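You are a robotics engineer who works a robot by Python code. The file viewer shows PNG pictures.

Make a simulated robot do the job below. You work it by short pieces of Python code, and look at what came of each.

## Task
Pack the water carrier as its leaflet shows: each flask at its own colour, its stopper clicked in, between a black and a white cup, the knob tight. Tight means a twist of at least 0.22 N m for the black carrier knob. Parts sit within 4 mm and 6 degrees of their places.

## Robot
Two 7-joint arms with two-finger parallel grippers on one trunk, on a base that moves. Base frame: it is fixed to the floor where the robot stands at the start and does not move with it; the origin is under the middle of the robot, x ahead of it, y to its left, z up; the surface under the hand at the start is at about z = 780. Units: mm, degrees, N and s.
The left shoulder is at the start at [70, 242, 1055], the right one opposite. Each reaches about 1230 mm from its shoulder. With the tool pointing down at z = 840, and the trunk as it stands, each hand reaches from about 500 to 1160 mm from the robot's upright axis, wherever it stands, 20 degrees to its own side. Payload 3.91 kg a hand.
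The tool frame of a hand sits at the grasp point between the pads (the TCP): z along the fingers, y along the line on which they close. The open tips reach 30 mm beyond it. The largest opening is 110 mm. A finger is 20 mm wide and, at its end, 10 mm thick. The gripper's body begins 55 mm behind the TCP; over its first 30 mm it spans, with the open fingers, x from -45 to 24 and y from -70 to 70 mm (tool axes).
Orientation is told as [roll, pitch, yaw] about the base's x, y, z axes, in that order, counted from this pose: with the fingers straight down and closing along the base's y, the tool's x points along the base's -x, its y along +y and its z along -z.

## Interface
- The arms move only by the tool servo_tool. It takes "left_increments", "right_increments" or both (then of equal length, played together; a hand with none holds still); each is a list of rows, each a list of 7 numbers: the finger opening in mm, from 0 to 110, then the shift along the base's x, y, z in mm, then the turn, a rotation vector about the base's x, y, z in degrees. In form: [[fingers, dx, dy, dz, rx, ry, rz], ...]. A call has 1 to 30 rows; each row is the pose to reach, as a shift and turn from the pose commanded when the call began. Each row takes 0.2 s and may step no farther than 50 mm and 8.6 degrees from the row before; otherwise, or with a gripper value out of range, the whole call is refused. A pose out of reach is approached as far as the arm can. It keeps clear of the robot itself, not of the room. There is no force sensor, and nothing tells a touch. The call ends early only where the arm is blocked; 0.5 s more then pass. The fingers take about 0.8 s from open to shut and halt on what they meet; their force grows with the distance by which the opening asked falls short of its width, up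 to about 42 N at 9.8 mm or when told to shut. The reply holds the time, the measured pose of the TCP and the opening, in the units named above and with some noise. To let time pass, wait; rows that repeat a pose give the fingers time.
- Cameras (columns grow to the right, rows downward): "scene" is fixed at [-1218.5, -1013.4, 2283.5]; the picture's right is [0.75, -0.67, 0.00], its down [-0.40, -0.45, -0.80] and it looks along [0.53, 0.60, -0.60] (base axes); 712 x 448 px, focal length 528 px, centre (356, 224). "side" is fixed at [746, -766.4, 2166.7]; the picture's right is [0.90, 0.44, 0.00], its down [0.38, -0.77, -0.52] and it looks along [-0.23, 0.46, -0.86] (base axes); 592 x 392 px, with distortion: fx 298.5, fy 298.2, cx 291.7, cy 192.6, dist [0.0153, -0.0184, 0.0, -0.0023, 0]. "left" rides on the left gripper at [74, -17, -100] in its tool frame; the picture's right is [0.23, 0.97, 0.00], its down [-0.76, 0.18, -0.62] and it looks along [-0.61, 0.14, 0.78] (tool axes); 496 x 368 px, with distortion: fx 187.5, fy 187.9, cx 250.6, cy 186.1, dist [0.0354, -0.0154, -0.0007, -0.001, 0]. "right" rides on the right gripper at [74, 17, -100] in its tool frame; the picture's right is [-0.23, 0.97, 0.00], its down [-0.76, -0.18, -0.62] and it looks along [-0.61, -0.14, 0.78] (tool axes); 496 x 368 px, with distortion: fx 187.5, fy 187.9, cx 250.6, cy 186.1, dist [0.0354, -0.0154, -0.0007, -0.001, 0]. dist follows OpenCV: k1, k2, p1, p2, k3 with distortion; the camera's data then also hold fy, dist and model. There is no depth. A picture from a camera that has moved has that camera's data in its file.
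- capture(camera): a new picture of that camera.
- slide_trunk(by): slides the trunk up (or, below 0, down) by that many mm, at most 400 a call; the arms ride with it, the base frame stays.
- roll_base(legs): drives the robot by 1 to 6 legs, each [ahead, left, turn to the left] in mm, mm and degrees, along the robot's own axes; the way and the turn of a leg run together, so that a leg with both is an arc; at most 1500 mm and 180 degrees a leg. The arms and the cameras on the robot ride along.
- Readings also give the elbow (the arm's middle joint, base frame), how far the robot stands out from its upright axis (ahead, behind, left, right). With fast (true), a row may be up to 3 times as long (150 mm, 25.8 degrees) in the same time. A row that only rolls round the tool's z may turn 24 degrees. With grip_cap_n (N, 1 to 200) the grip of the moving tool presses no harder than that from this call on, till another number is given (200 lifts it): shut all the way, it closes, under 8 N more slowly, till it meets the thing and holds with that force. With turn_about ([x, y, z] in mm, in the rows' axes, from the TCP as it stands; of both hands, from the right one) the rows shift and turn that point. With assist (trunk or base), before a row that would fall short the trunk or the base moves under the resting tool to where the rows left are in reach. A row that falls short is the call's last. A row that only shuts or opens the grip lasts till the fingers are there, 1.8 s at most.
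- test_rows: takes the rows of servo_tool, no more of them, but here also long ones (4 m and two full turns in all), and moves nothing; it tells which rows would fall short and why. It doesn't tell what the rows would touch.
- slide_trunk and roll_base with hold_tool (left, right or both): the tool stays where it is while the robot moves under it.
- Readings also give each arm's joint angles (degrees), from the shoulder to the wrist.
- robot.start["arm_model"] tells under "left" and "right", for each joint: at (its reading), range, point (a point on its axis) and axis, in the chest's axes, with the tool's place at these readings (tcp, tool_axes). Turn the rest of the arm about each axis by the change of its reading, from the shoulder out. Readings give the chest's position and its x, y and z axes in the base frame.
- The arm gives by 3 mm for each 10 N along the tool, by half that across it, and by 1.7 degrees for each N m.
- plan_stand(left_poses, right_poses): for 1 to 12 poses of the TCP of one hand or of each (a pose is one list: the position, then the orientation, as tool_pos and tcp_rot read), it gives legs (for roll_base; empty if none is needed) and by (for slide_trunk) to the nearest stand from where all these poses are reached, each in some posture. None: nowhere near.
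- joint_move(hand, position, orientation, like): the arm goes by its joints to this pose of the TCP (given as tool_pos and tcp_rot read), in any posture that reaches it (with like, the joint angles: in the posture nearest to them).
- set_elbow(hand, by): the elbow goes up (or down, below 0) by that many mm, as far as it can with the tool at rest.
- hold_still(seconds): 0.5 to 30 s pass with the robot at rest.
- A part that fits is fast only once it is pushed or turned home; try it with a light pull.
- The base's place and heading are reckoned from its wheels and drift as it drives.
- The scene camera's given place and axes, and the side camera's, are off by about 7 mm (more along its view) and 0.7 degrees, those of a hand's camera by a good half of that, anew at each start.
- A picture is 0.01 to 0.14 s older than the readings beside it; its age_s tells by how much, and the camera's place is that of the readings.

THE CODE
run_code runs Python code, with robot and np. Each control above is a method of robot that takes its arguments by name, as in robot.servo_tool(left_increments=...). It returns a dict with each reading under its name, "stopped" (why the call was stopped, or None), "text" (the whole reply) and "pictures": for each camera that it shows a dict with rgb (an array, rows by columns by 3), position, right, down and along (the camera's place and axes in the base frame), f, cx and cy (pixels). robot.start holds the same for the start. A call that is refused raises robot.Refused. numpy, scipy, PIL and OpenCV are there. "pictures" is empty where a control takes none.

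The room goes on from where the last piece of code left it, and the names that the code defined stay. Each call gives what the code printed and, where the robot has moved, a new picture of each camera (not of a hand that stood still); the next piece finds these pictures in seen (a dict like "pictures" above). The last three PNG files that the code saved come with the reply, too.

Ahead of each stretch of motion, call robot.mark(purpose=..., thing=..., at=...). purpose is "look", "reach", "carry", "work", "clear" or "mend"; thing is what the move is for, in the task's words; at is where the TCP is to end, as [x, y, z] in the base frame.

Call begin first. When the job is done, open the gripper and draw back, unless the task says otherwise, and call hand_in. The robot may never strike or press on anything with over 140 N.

Request:
begin()

```text
The code runs in /workdir/runs/start0.
clock: 0.0
left_tool_pos: [847.4, 57.8, 1077.9]
left_tcp_rot: [0.0, 0.1, 0.0]
left_gripper_width: 109.9
left_joint angles: [88.8, 24.0, -63.5, 85.0, 85.9, -115.4, 59.7]
left_elbow: [578.4, 434.3, 1060.8]
right_tool_pos: [642.7, -545.5, 1077.2]
right_tcp_rot: [0.0, 0.1, 0.0]
right_gripper_width: 110.0
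right_joint angles: [83.2, 75.5, -57.0, 107.9, -83.5, 115.3, -146.7]
right_elbow: [238.7, -757.4, 1056.7]
trunk travel left (down, up): [-500.0, 440.0]
robot x, y, heading: [-0.5, 2.0, -0.5]
stands out: [912.0, 270.0, 526.0, 850.0]
chest position: [10.6, -3.8, 1054.0]
chest axes: [[1.0, 0.0, -0.0094], [0.0, 1.0, 0.0033], [0.0094, -0.0033, 1.0]]
at 0 s; pictures: scene, right, left, side
```

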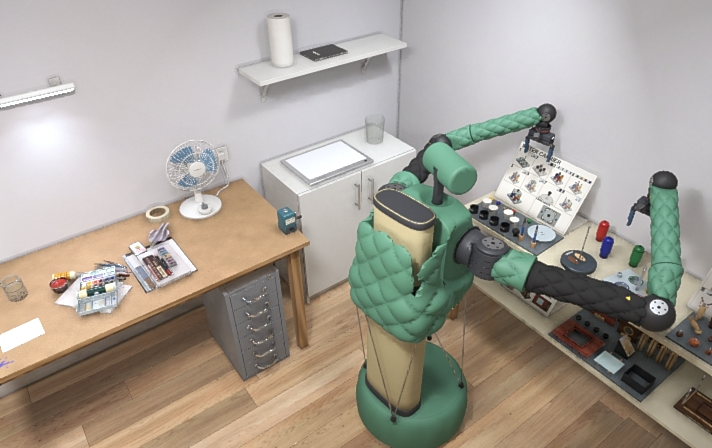

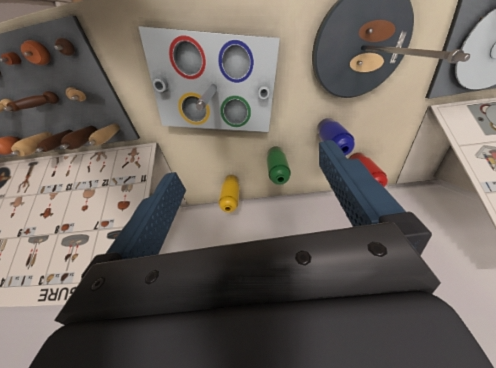

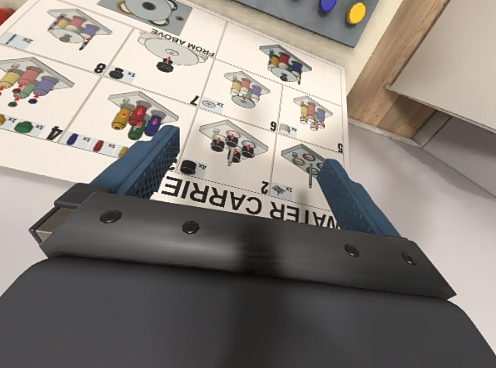

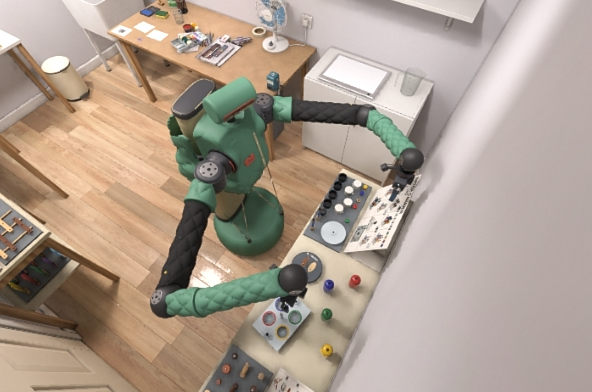

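```python
from PIL import Image
import cv2
S=robot.start
print(S.keys())
P=S['pictures']
for k,v in P.items():
    print(k,{a:(b if a!='rgb' else b.shape) for a,b in v.items()})
def zoom(img,box,sc,name,rot=False):
    im=Image.fromarray(img).crop(box)
    im=im.resize((int(im.width*sc),int(im.height*sc)),Image.LANCZOS)
    if rot: im=im.rotate(180)
    im.save(name)
zoom(P['left']['rgb'],(0,0,380,240),4,'a.png',True)
zoom(P['scene']['rgb'],(450,120,712,340),5,'b.png')
zoom(P['side']['rgb'],(230,150,440,392),5,'c.png')
print(S['arm_model'])
```

```text
dict_keys(['stopped', 'text', 'clock', 'left_tool_pos', 'left_tcp_rot', 'left_gripper_width', 'left_joint angles', 'left_elbow', 'right_tool_pos', 'right_tcp_rot', 'right_gripper_width', 'right_joint angles', 'right_elbow', 'trunk travel left (down, up)', 'robot x, y, heading', 'stands out', 'chest position', 'chest axes', 'pictures', 'arm_model'])
scene {'position': array([-1218.5, -1013.4,  2283.5]), 'right': array([ 0.7469, -0.665 ,  0.    ]), 'down': array([-0.3988, -0.448 , -0.8002]), 'along': array([ 0.5321,  0.5976, -0.5998]), 'f': 528.1, 'cx': 356.0, 'cy': 224.0, 'age_s': 0.03, 'rgb': (448, 712, 3)}
right {'position': array([ 571.5, -527.9, 1179. ]), 'right': array([ 2.273e-01,  9.739e-01, -5.000e-04]), 'down': array([ 0.7635, -0.1779,  0.6208]), 'along': array([ 0.6045, -0.1415, -0.7839]), 'f': 187.5, 'cx': 250.6, 'cy': 186.1, 'fy': 187.9, 'dist': array([ 0.0354, -0.0154, -0.0007, -0.001 ,  0.    ]), 'model': 'radial', 'age_s': 0.035, 'rgb': (368, 496, 3)}
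left {'position': array([ 774.1,   39.3, 1177.8]), 'right': array([-0.2268,  0.974 ,  0.0036]), 'down': array([0.7625, 0.1752, 0.6228]), 'along': array([ 0.6059,  0.144 , -0.7824]), 'f': 187.5, 'cx': 250.6, 'cy': 186.1, 'fy': 187.9, 'dist': array([ 0.0354, -0.0154, -0.0007, -0.001 ,  0.    ]), 'model': 'radial', 'age_s': 0.053, 'rgb': (368, 496, 3)}
side {'position': array([ 746. , -766.4, 2166.7]), 'right': array([0.8967, 0.4427, 0.    ]), 'down': array([ 0.3788, -0.7672, -0.5176]), 'along': array([-0.2291,  0.4641, -0.8556]), 'f': 298.5, 'cx': 291.7, 'cy': 192.6, 'fy': 298.2, 'dist': array([ 0.0153, -0.0184,  0.    , -0.0023,  0.    ]), 'model': 'radial', 'age_s': 0.032, 'rgb': (392, 592, 3)}
{'left': {'at': [88.76, 23.98, -63.5, 84.96, 85.9, -115.44, 59.72], 'range': [[-66.0, 170.0], [-23.0, 147.0], [-147.0, 147.0], [2.0, 144.0], [-164.0, 164.0], [-115.0, 115.0], [-172.0, 172.0]], 'point': [[60.1, 159.3, 0.8], [60.1, 246.0, 0.5], [208.3, 311.9, -1.5], [567.9, 435.4, 10.2], [672.0, 328.9, 78.9], [824.1, 65.0, 228.8], [825.0, 64.7, 173.8]], 'axis': [[0.0, -1.0, 0.0033], [0.0122, 0.0033, 0.9999], [-0.9136, -0.4063, 0.0125], [0.1703, -0.4106, -0.8958], [-0.4479, 0.7774, -0.4416], [-0.8633, -0.5046, -0.0127], [-0.0178, 0.0051, 0.9998]], 'slides': [False, False, False, False, False, False, False], 'tcp': [827.4, 64.0, 38.8], 'tool_axes': [[-0.9998, -0.0004, -0.0178], [-0.0003, 1.0, -0.0051], [0.0178, -0.0051, -0.9998]]}, 'right': {'at': [83.24, 75.47, -57.0, 107.87, -83.52, 115.34, -146.71], 'range': [[-66.0, 170.0], [-23.0, 147.0], [-147.0, 147.0], [2.0, 144.0], [-164.0, 164.0], [-115.0, 115.0], [-172.0, 172.0]], 'point': [[60.1, -152.4, 1.8], [60.1, -239.0, 2.1], [100.5, -396.1, -1.8], [227.1, -754.7, 5.9], [365.2, -706.9, 80.2], [619.0, -537.6, 229.0], [620.0, -537.9, 174.0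]], 'axis': [[0.0, -1.0, 0.0033], [-0.1084, -0.0032, -0.9941], [0.2494, -0.9681, -0.024], [-0.4332, -0.1337, 0.8913], [0.7478, 0.4987, 0.4383], [-0.5488, 0.8358, -0.0148], [0.0176, -0.0061, -0.9998]], 'slides': [False, False, False, False, False, False, False], 'tcp': [622.4, -538.7, 39.0], 'tool_axes': [[-0.9998, -0.0001, -0.0176], [0.0, 1.0, -0.0061], [0.0176, -0.0061, -0.9998]]}}
at 0 s; pictures: a.png, b.png, c.png
```

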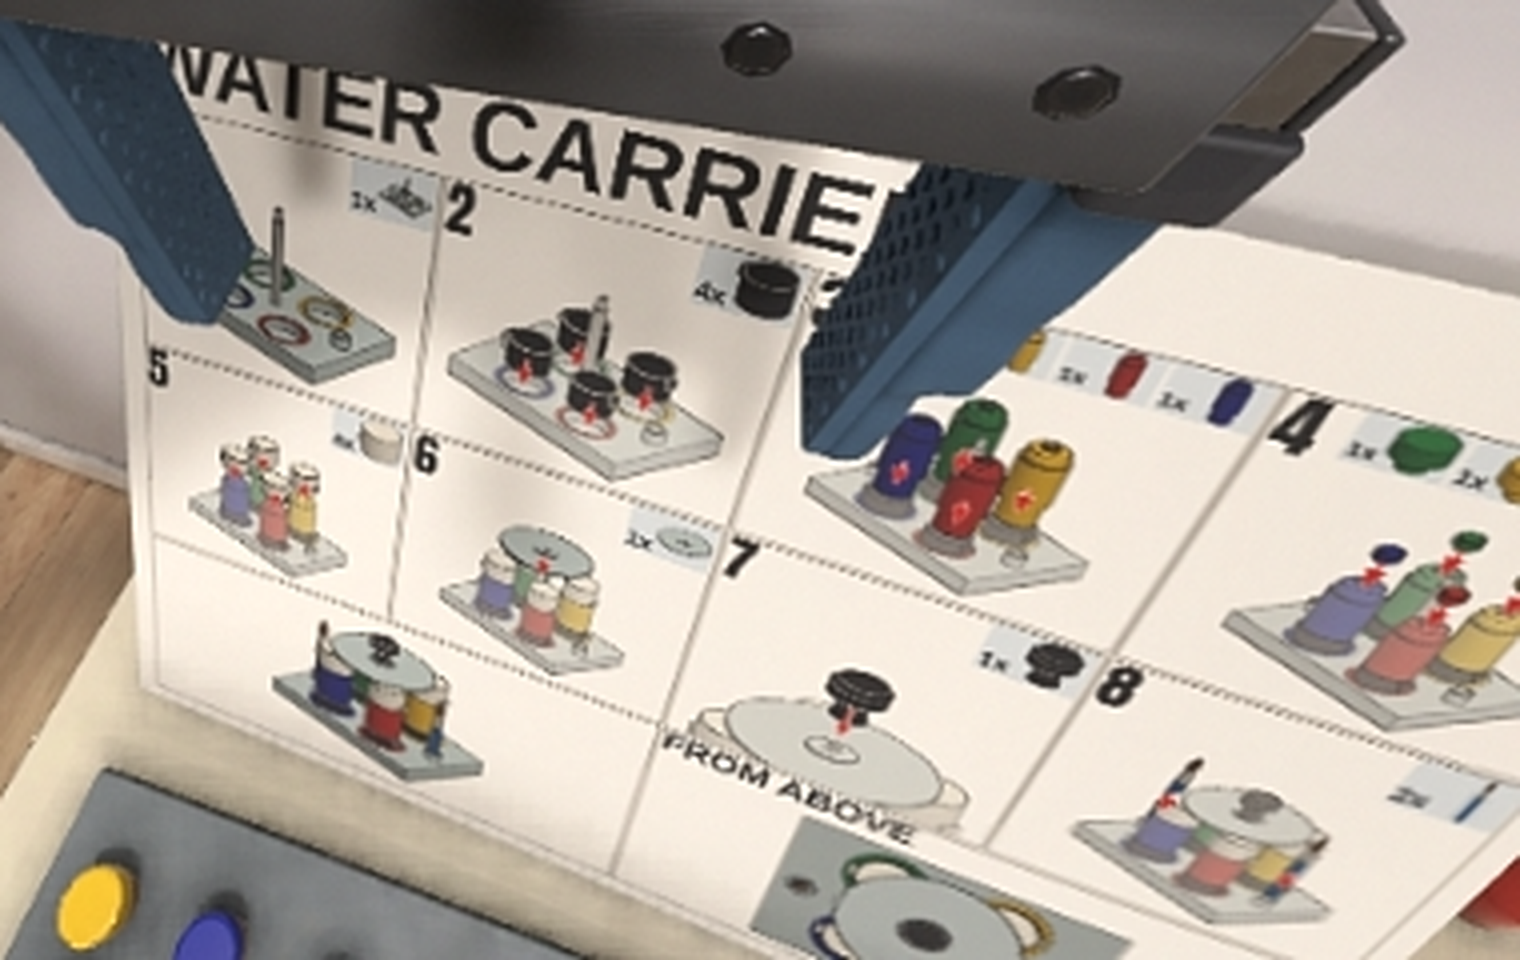

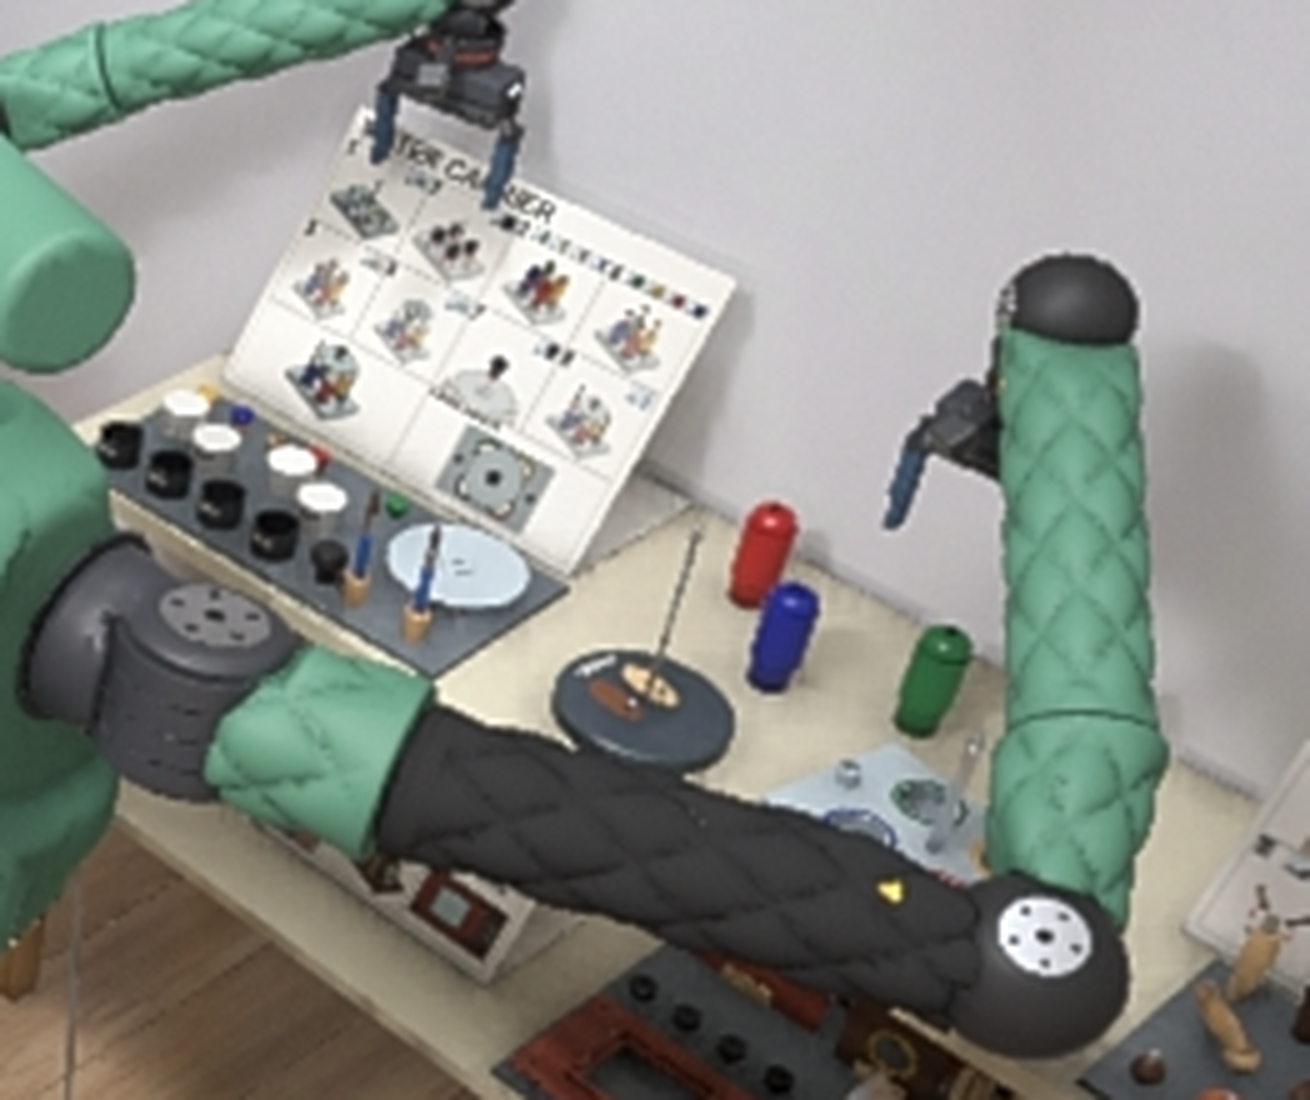

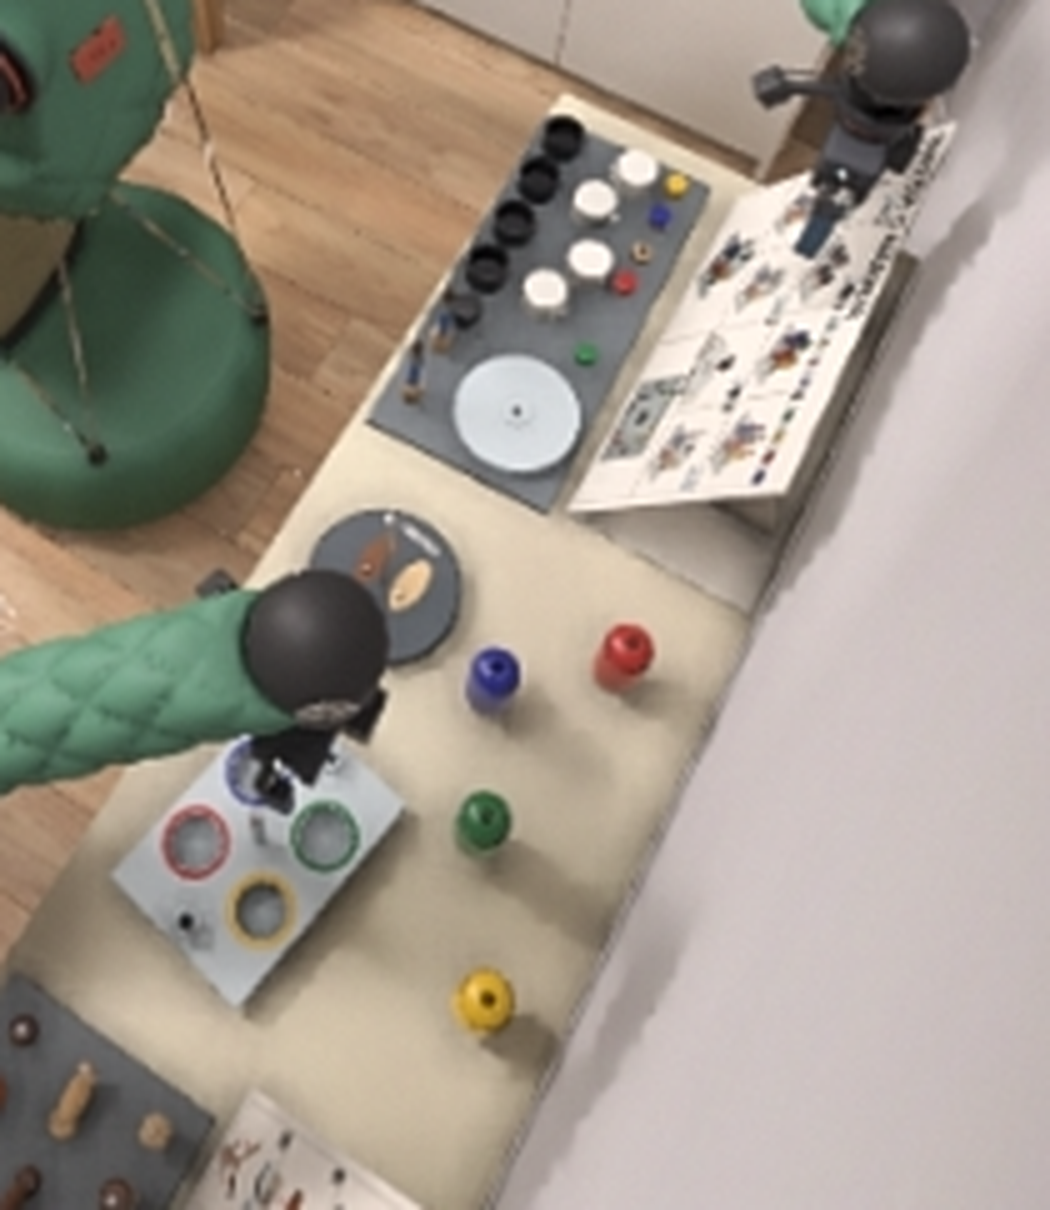

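```python
import time
def avg(cam,n=6):
    acc=[];p=None
    for i in range(n):
        r=robot.capture(camera=cam)
        p=r['pictures'][cam]
        acc.append(p['rgb'].astype(np.float32))
    q=dict(p); q['rgb']=np.clip(np.mean(acc,0)+.5,0,255).astype(np.uint8); return q
A0={c:avg(c) for c in ['left','right','scene','side']}
def K(p):
    return np.array([[p['f'],0,p['cx']],[0,p.get('fy',p['f']),p['cy']],[0,0,1.]])
def Rm(p): return np.array([p['right'],p['down'],p['along']],float)
def proj(p,X):
    X=np.atleast_2d(np.array(X,float))
    c=(X-p['position'])@Rm(p).T
    x=c[:,0]/c[:,2];y=c[:,1]/c[:,2]
    d=p.get('dist',np.zeros(5))
    r2=x*x+y*y
    k=1+d[0]*r2+d[1]*r2*r2+d[4]*r2**3
    xd=x*k+2*d[2]*x*y+d[3]*(r2+2*x*x); yd=y*k+d[2]*(r2+2*y*y)+2*d[3]*x*y
    return np.stack([xd*p['f']+p['cx'],yd*p.get('fy',p['f'])+p['cy']],1)
def ray(p,uv):
    uv=np.atleast_2d(np.array(uv,float))
    d=np.array(p.get('dist',np.zeros(5)),float)
    n=cv2.undistortPointsIter(uv.reshape(-1,1,2),K(p),d,None,None,(3,50,1e-9)).reshape(-1,2)
    v=np.c_[n,np.ones(len(n))]@Rm(p)
    return v/np.linalg.norm(v,axis=1,keepdims=True)
def onz(p,uv,z):
    v=ray(p,uv); t=(z-p['position'][2])/v[:,2]
    return p['position']+v*t[:,None]
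def tri(obs):
    A=np.zeros((3,3));b=np.zeros(3)
    for p,uv in obs:
        v=ray(p,uv)[0]; M=np.eye(3)-np.outer(v,v); A+=M;b+=M@p['position']
    X=np.linalg.solve(A,b)
    return X,[np.round(proj(p,X)[0]-uv,1) for p,uv in obs]
def ortho(p,x0,x1,y0,y1,z,s=2):
    # picture up = +x, left = +y
    xs=np.arange(x1,x0,-1/s); ys=np.arange(y1,y0,-1/s)
    X,Y=np.meshgrid(xs,ys,indexing='ij')
    uv=proj(p,np.c_[X.ravel(),Y.ravel(),np.full(X.size,z)]).reshape(*X.shape,2).astype(np.float32)
    return cv2.remap(p['rgb'],uv[...,0],uv[...,1],cv2.INTER_CUBIC)
zoom(A0['left']['rgb'],(0,0,200,170),7,'a.png',True)
zoom(A0['left']['rgb'],(170,20,360,200),7,'b.png',True)
zoom(A0['right']['rgb'],(120,0,496,230),4,'c.png',True)
```

```text
at 0 s; pictures: a.png, b.png, c.png
```

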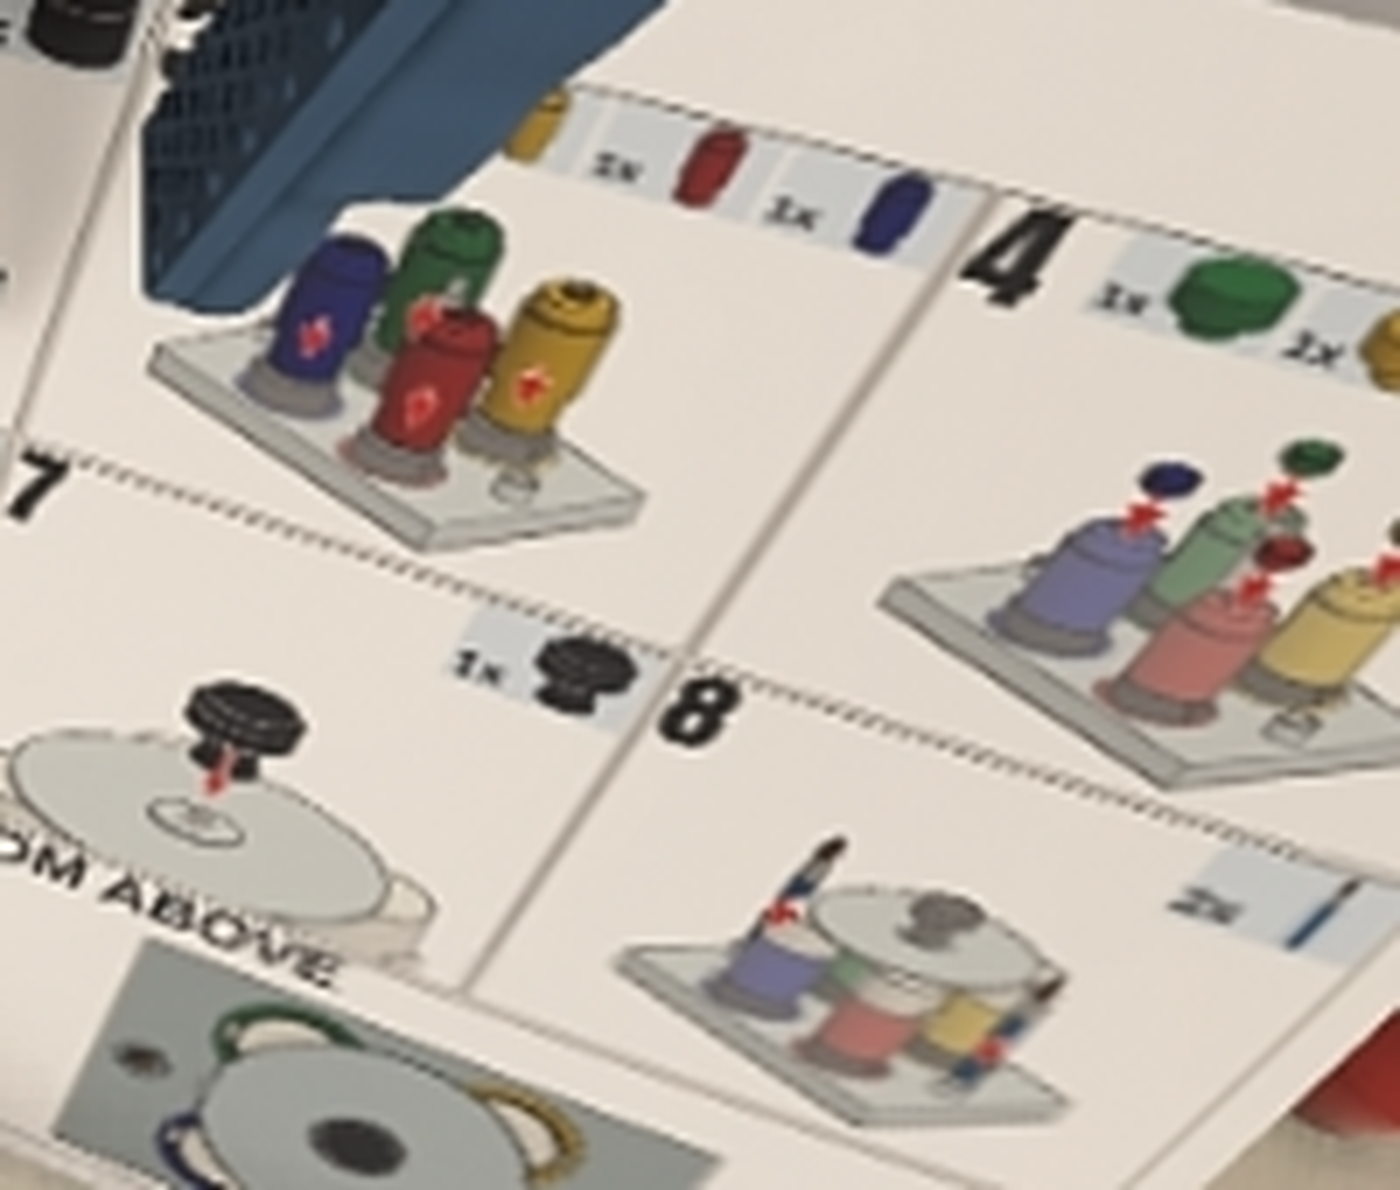

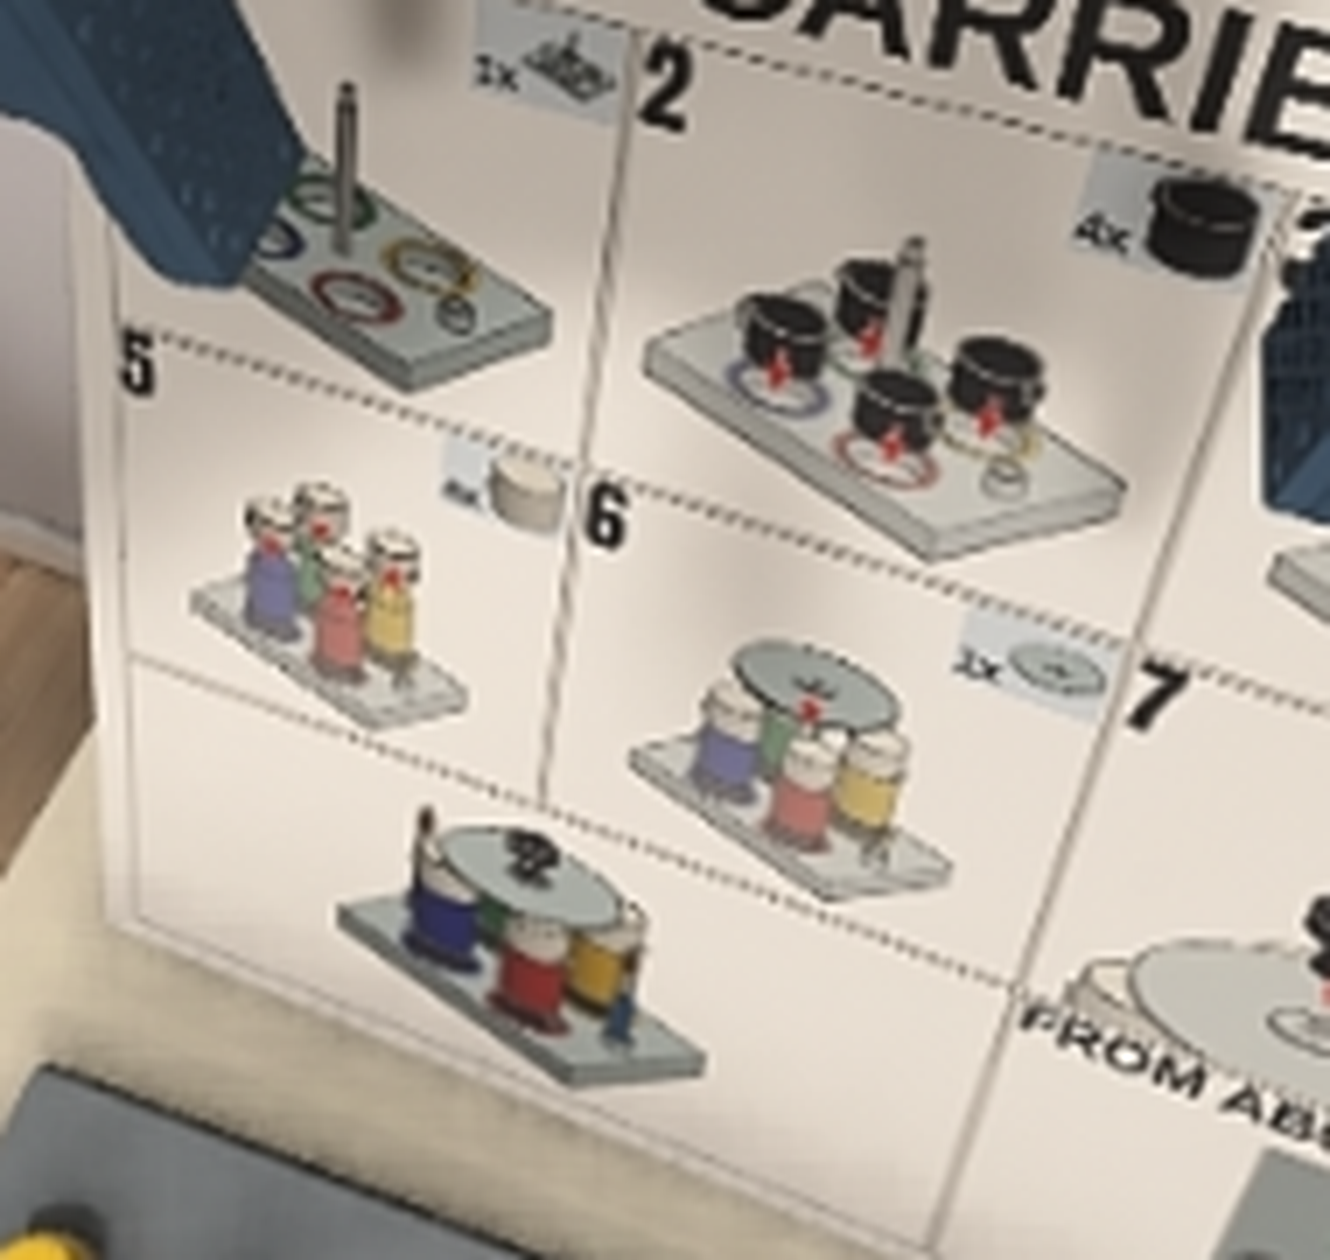

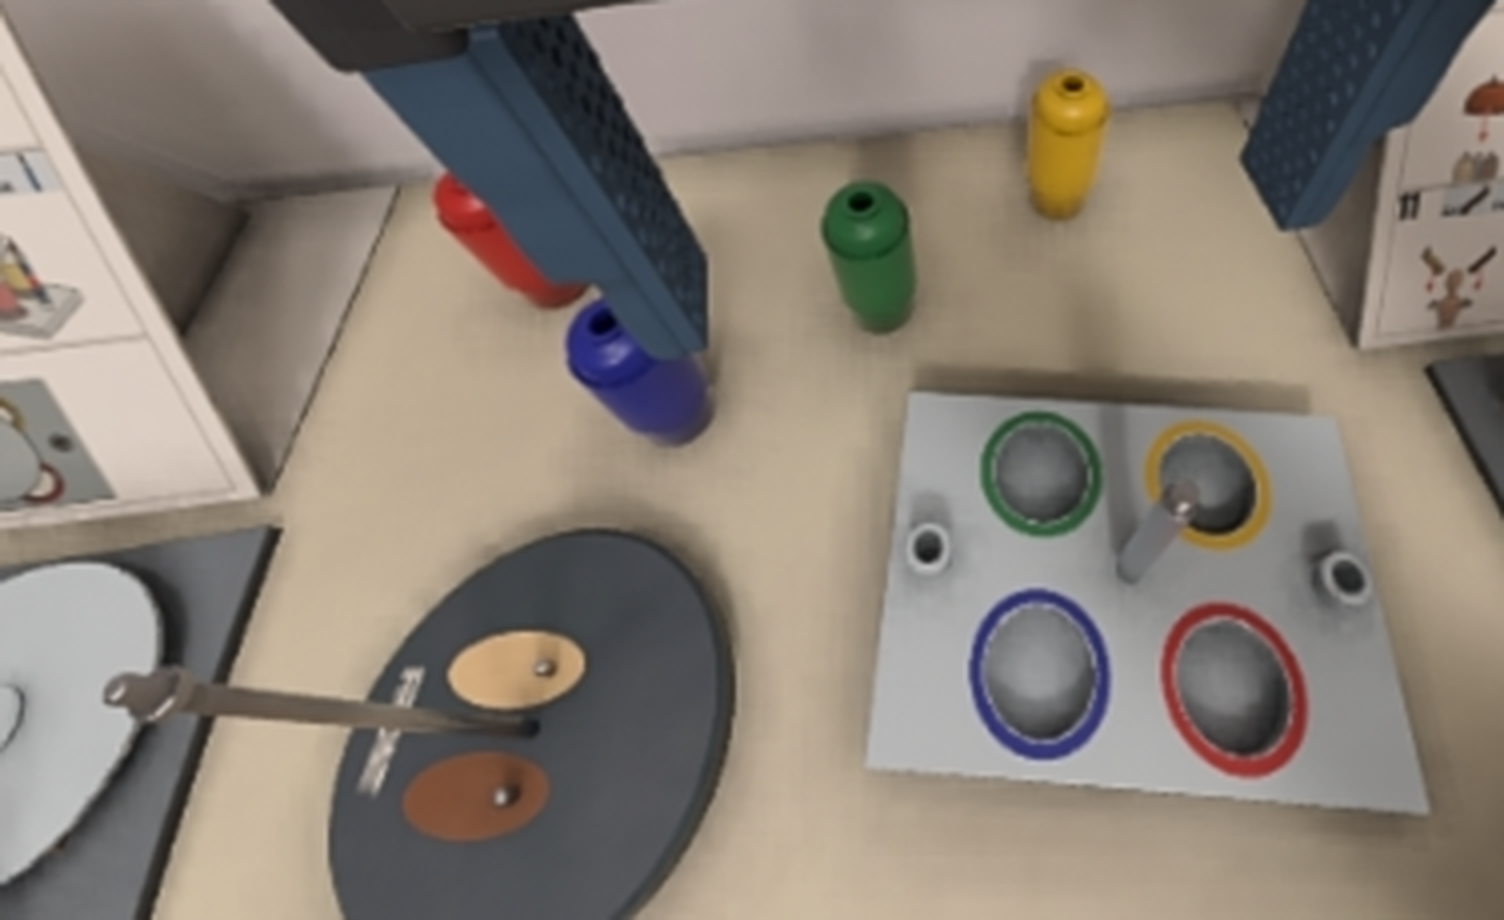

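```python
def grid(img,x0,x1,y0,y1,s,step=50):
    img=img.copy()
    for x in range(int(np.ceil(x0/step))*step,int(x1)+1,step):
        r=int(round((x1-x)*s)); cv2.line(img,(0,r),(12,r),(255,0,0),1); cv2.putText(img,str(x),(14,r+4),0,0.4,(255,0,0),1)
    for y in range(int(np.ceil(y0/step))*step,int(y1)+1,step):
        c=int(round((y1-y)*s)); cv2.line(img,(c,0),(c,12),(255,0,0),1); cv2.putText(img,str(y),(c-14,24),0,0.4,(255,0,0),1)
    for x in range(int(np.ceil(x0/step))*step,int(x1)+1,step):
        for y in range(int(np.ceil(y0/step))*step,int(y1)+1,step):
            cv2.circle(img,(int(round((y1-y)*s)),int(round((x1-x)*s))),1,(255,0,0),-1)
    return img
def og(p,x0,x1,y0,y1,z,s,name,step=50):
    Image.fromarray(grid(ortho(p,x0,x1,y0,y1,z,s),x0,x1,y0,y1,s,step)).save(name)
og(A0['side'],400,1100,-850,350,780,1.3,'a.png')
og(A0['scene'],400,1100,-850,350,780,1.3,'b.png')
og(A0['right'],400,1100,-850,350,780,1.3,'c.png')
```

```text
at 0 s; pictures: a.png, b.png, c.png
```

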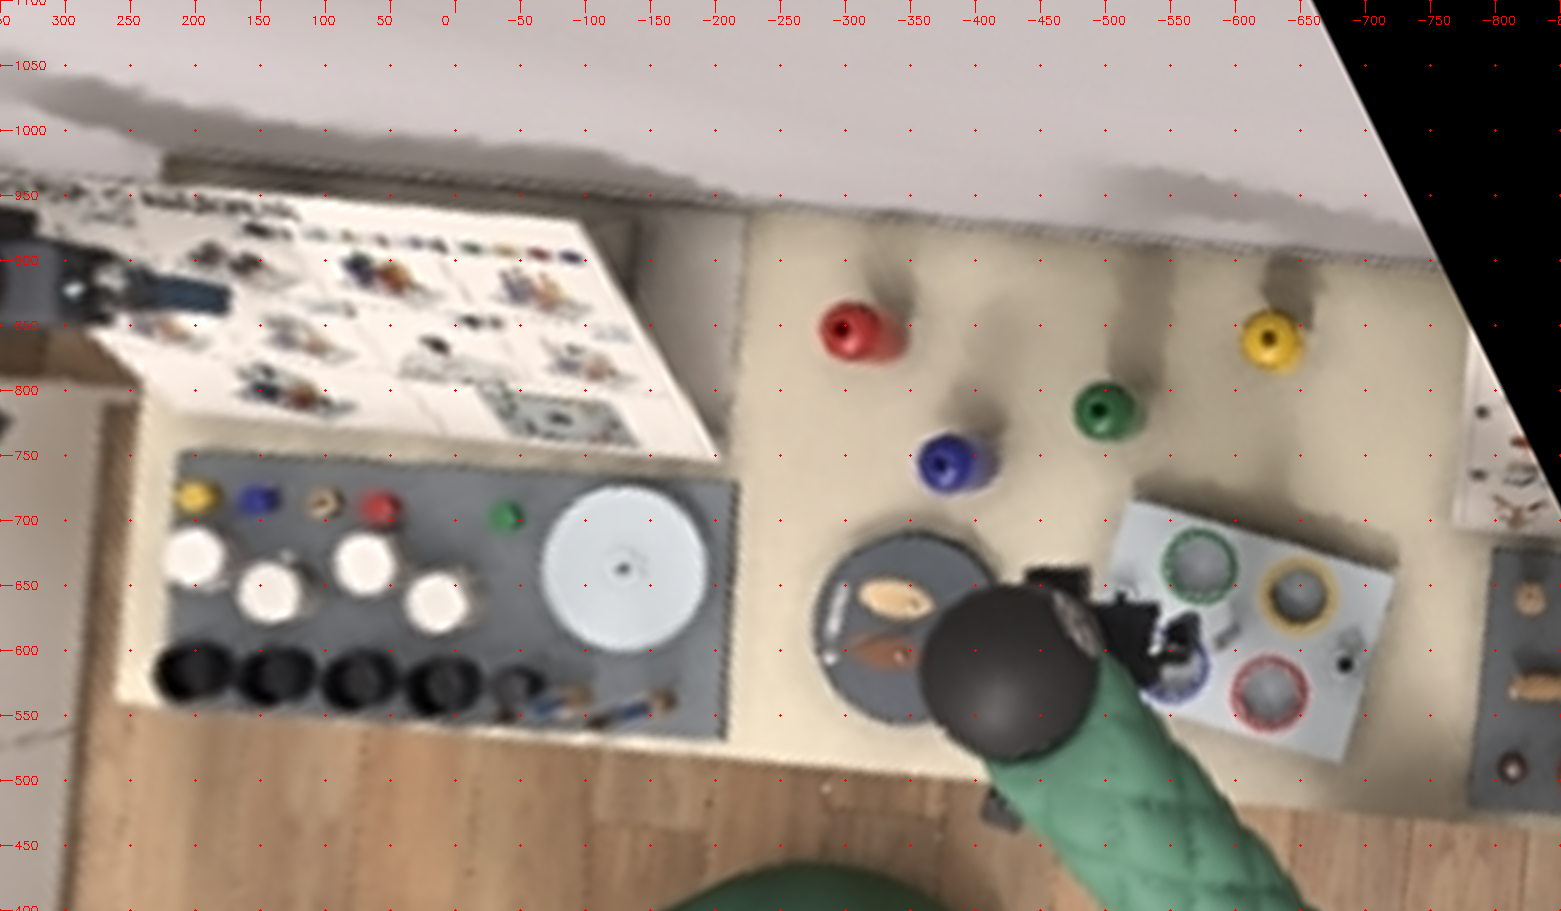

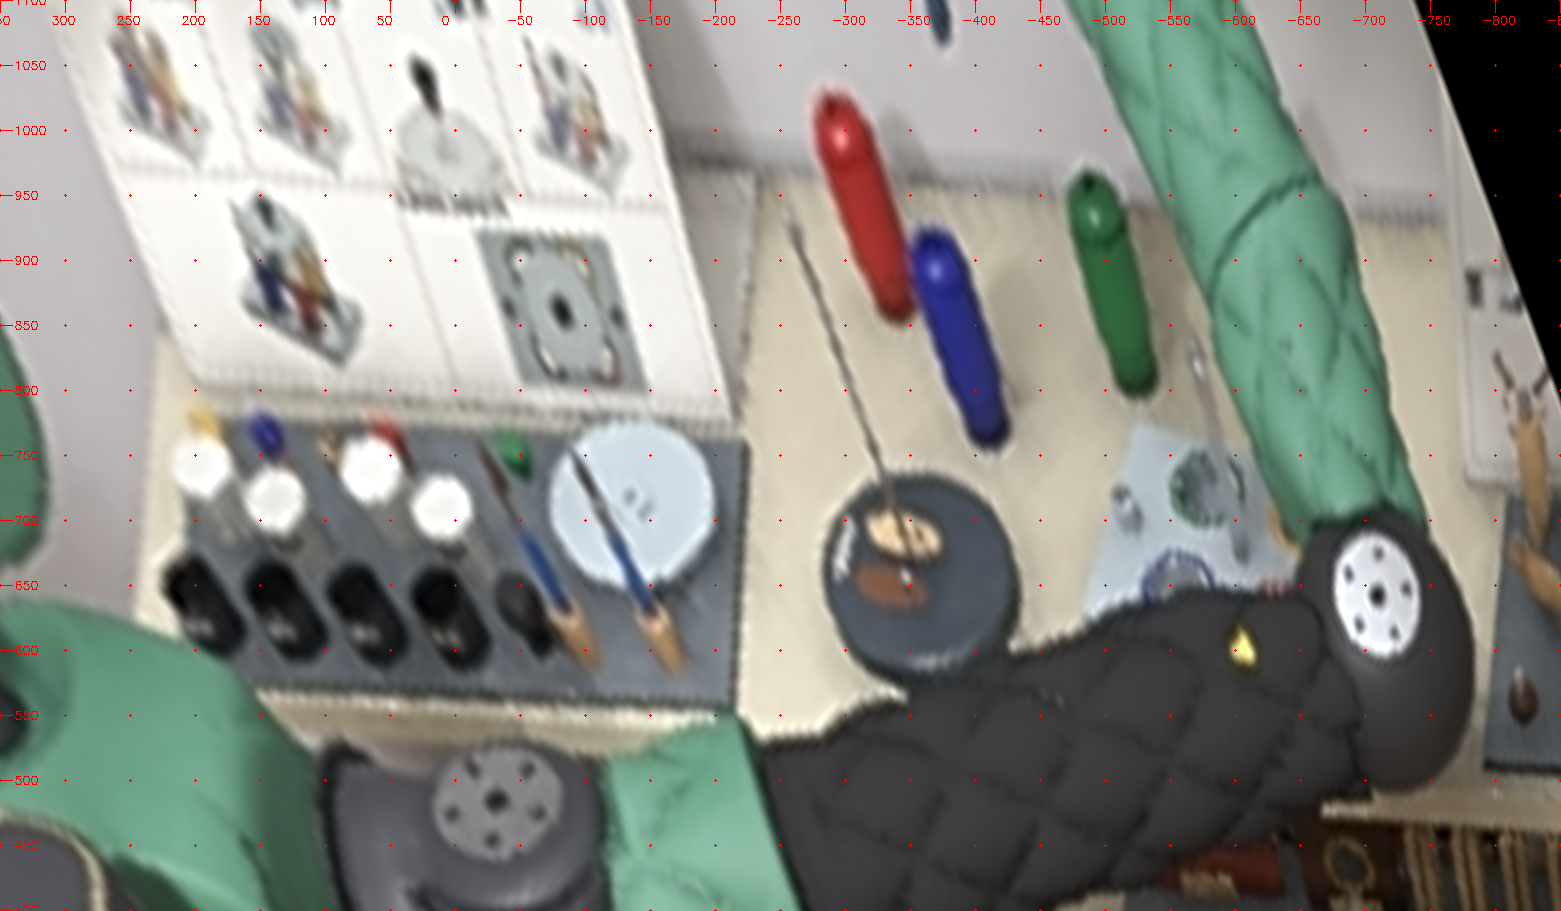

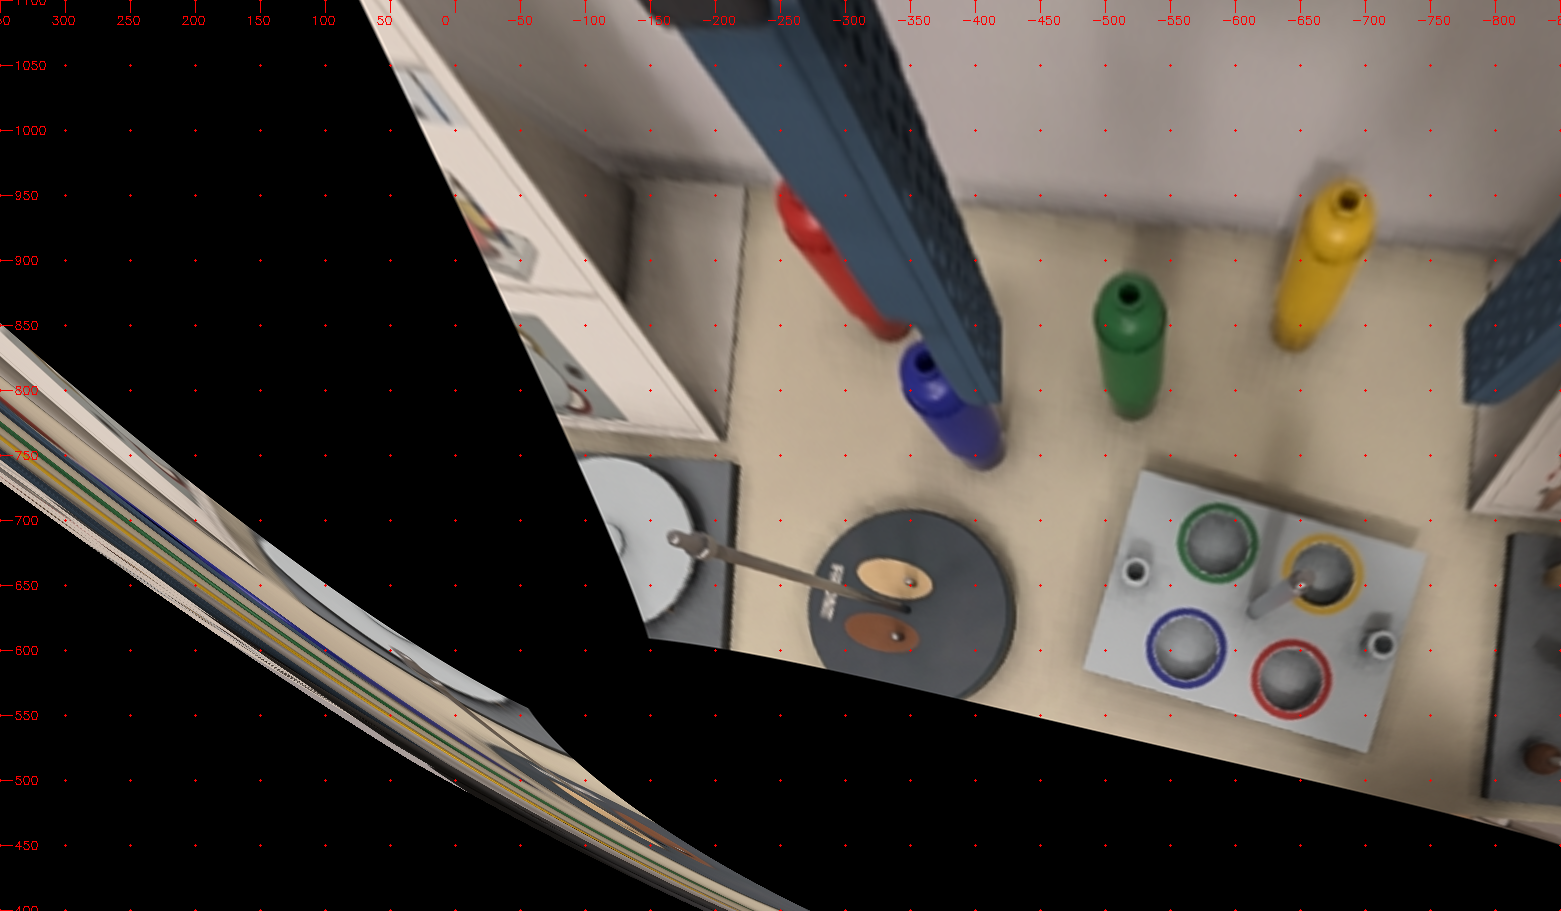

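```python
from scipy.spatial.transform import Rotation as Rot
R0=np.diag([-1.,1,-1])
def Rtool(rpy): return Rot.from_euler('xyz',rpy,degrees=True).as_matrix()@R0
for i in range(6):
    r=robot.capture(camera='right'); p=r['pictures']['right']
    if i==0: print(r.keys()); print(r['text'])
    if 'right_tool_pos' in r:
        R=Rtool(r['right_tcp_rot']); t=np.array(r['right_tool_pos'])
        print(t,r['right_tcp_rot'],p['position'],np.round(R.T@(p['position']-t),1),np.round(R.T@p['along'],4),np.round(R.T@p['right'],4))
    else: print(p['position'],p['along'])
import os
print(os.listdir('.'))
print([a for a in dir(robot) if not a.startswith('_')])
```

```text
dict_keys(['stopped', 'text', 'taken', 'pictures'])
taken
[ 571.5 -527.9 1179. ] [ 0.6045 -0.1415 -0.7839]
[ 571.5 -527.9 1179. ] [ 0.6045 -0.1415 -0.7839]
[ 571.5 -527.9 1179. ] [ 0.6045 -0.1415 -0.7839]
[ 571.5 -527.9 1179. ] [ 0.6045 -0.1415 -0.7839]
[ 571.5 -527.9 1179. ] [ 0.6045 -0.1415 -0.7839]
[ 571.5 -527.9 1179. ] [ 0.6045 -0.1415 -0.7839]
['now.json', '.link', '.new', 'a.png', '.mark', 'c.png', '.shown', 'printed.txt', 'pics', 'b.png']
['Refused', 'start']
at 0 s; pictures: none, as the robot has not moved
```

```python
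def zg(img,box,sc,name,step=10,pts=None,gamma=1.0):
    x0,y0,x1,y1=box
    if gamma!=1: img=(255*(img/255.)**gamma).astype(np.uint8)
    M=np.array([[sc,0,-x0*sc],[0,sc,-y0*sc]],float)
    im=cv2.warpAffine(img,M,(int((x1-x0)*sc),int((y1-y0)*sc)),flags=cv2.INTER_CUBIC)
    for x in range(int(np.ceil(x0/step))*step,int(x1)+1,step):
        c=int(round((x-x0)*sc)); cv2.line(im,(c,0),(c,8),(255,0,0),1); cv2.putText(im,str(x),(c-12,20),0,0.38,(255,0,0),1)
        for y in range(int(np.ceil(y0/step))*step,int(y1)+1,step):
            cv2.circle(im,(c,int(round((y-y0)*sc))),1,(255,0,255),-1)
    for y in range(int(np.ceil(y0/step))*step,int(y1)+1,step):
        r=int(round((y-y0)*sc)); cv2.line(im,(0,r),(8,r),(255,0,0),1); cv2.putText(im,str(y),(10,r+4),0,0.38,(255,0,0),1)
    if pts is not None:
        for u,v in pts:
            if np.isfinite(u) and abs(u)<5000 and abs(v)<5000: cv2.circle(im,(int(round((u-x0)*sc)),int(round((v-y0)*sc))),1,(0,255,0),-1)
    Image.fromarray(im).save(name)
zg(A0['right']['rgb'],(130,15,300,220),6,'a.png')
zg(A0['scene']['rgb'],(460,180,660,300),7,'b.png')
zg(A0['side']['rgb'],(240,160,390,365),6,'c.png')
for h in ['left','right']:
    R=Rtool(S[h+'_tcp_rot']); t=np.array(S[h+'_tool_pos']); p=A0[h]
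    print(np.round(R.T@(p['position']-t),1),np.round(Rm(p)@R,4))
```

```text
[ 73.5 -18.5 -99.8] [[ 0.2268  0.974  -0.0032]
 [-0.7614  0.1752 -0.6241]
 [-0.6073  0.144   0.7813]]
[  71.4   17.6 -101.7] [[-2.273e-01  9.739e-01  1.000e-04]
 [-7.624e-01 -1.779e-01 -6.221e-01]
 [-6.059e-01 -1.415e-01  7.828e-01]]
at 0 s; pictures: a.png, b.png, c.png
```

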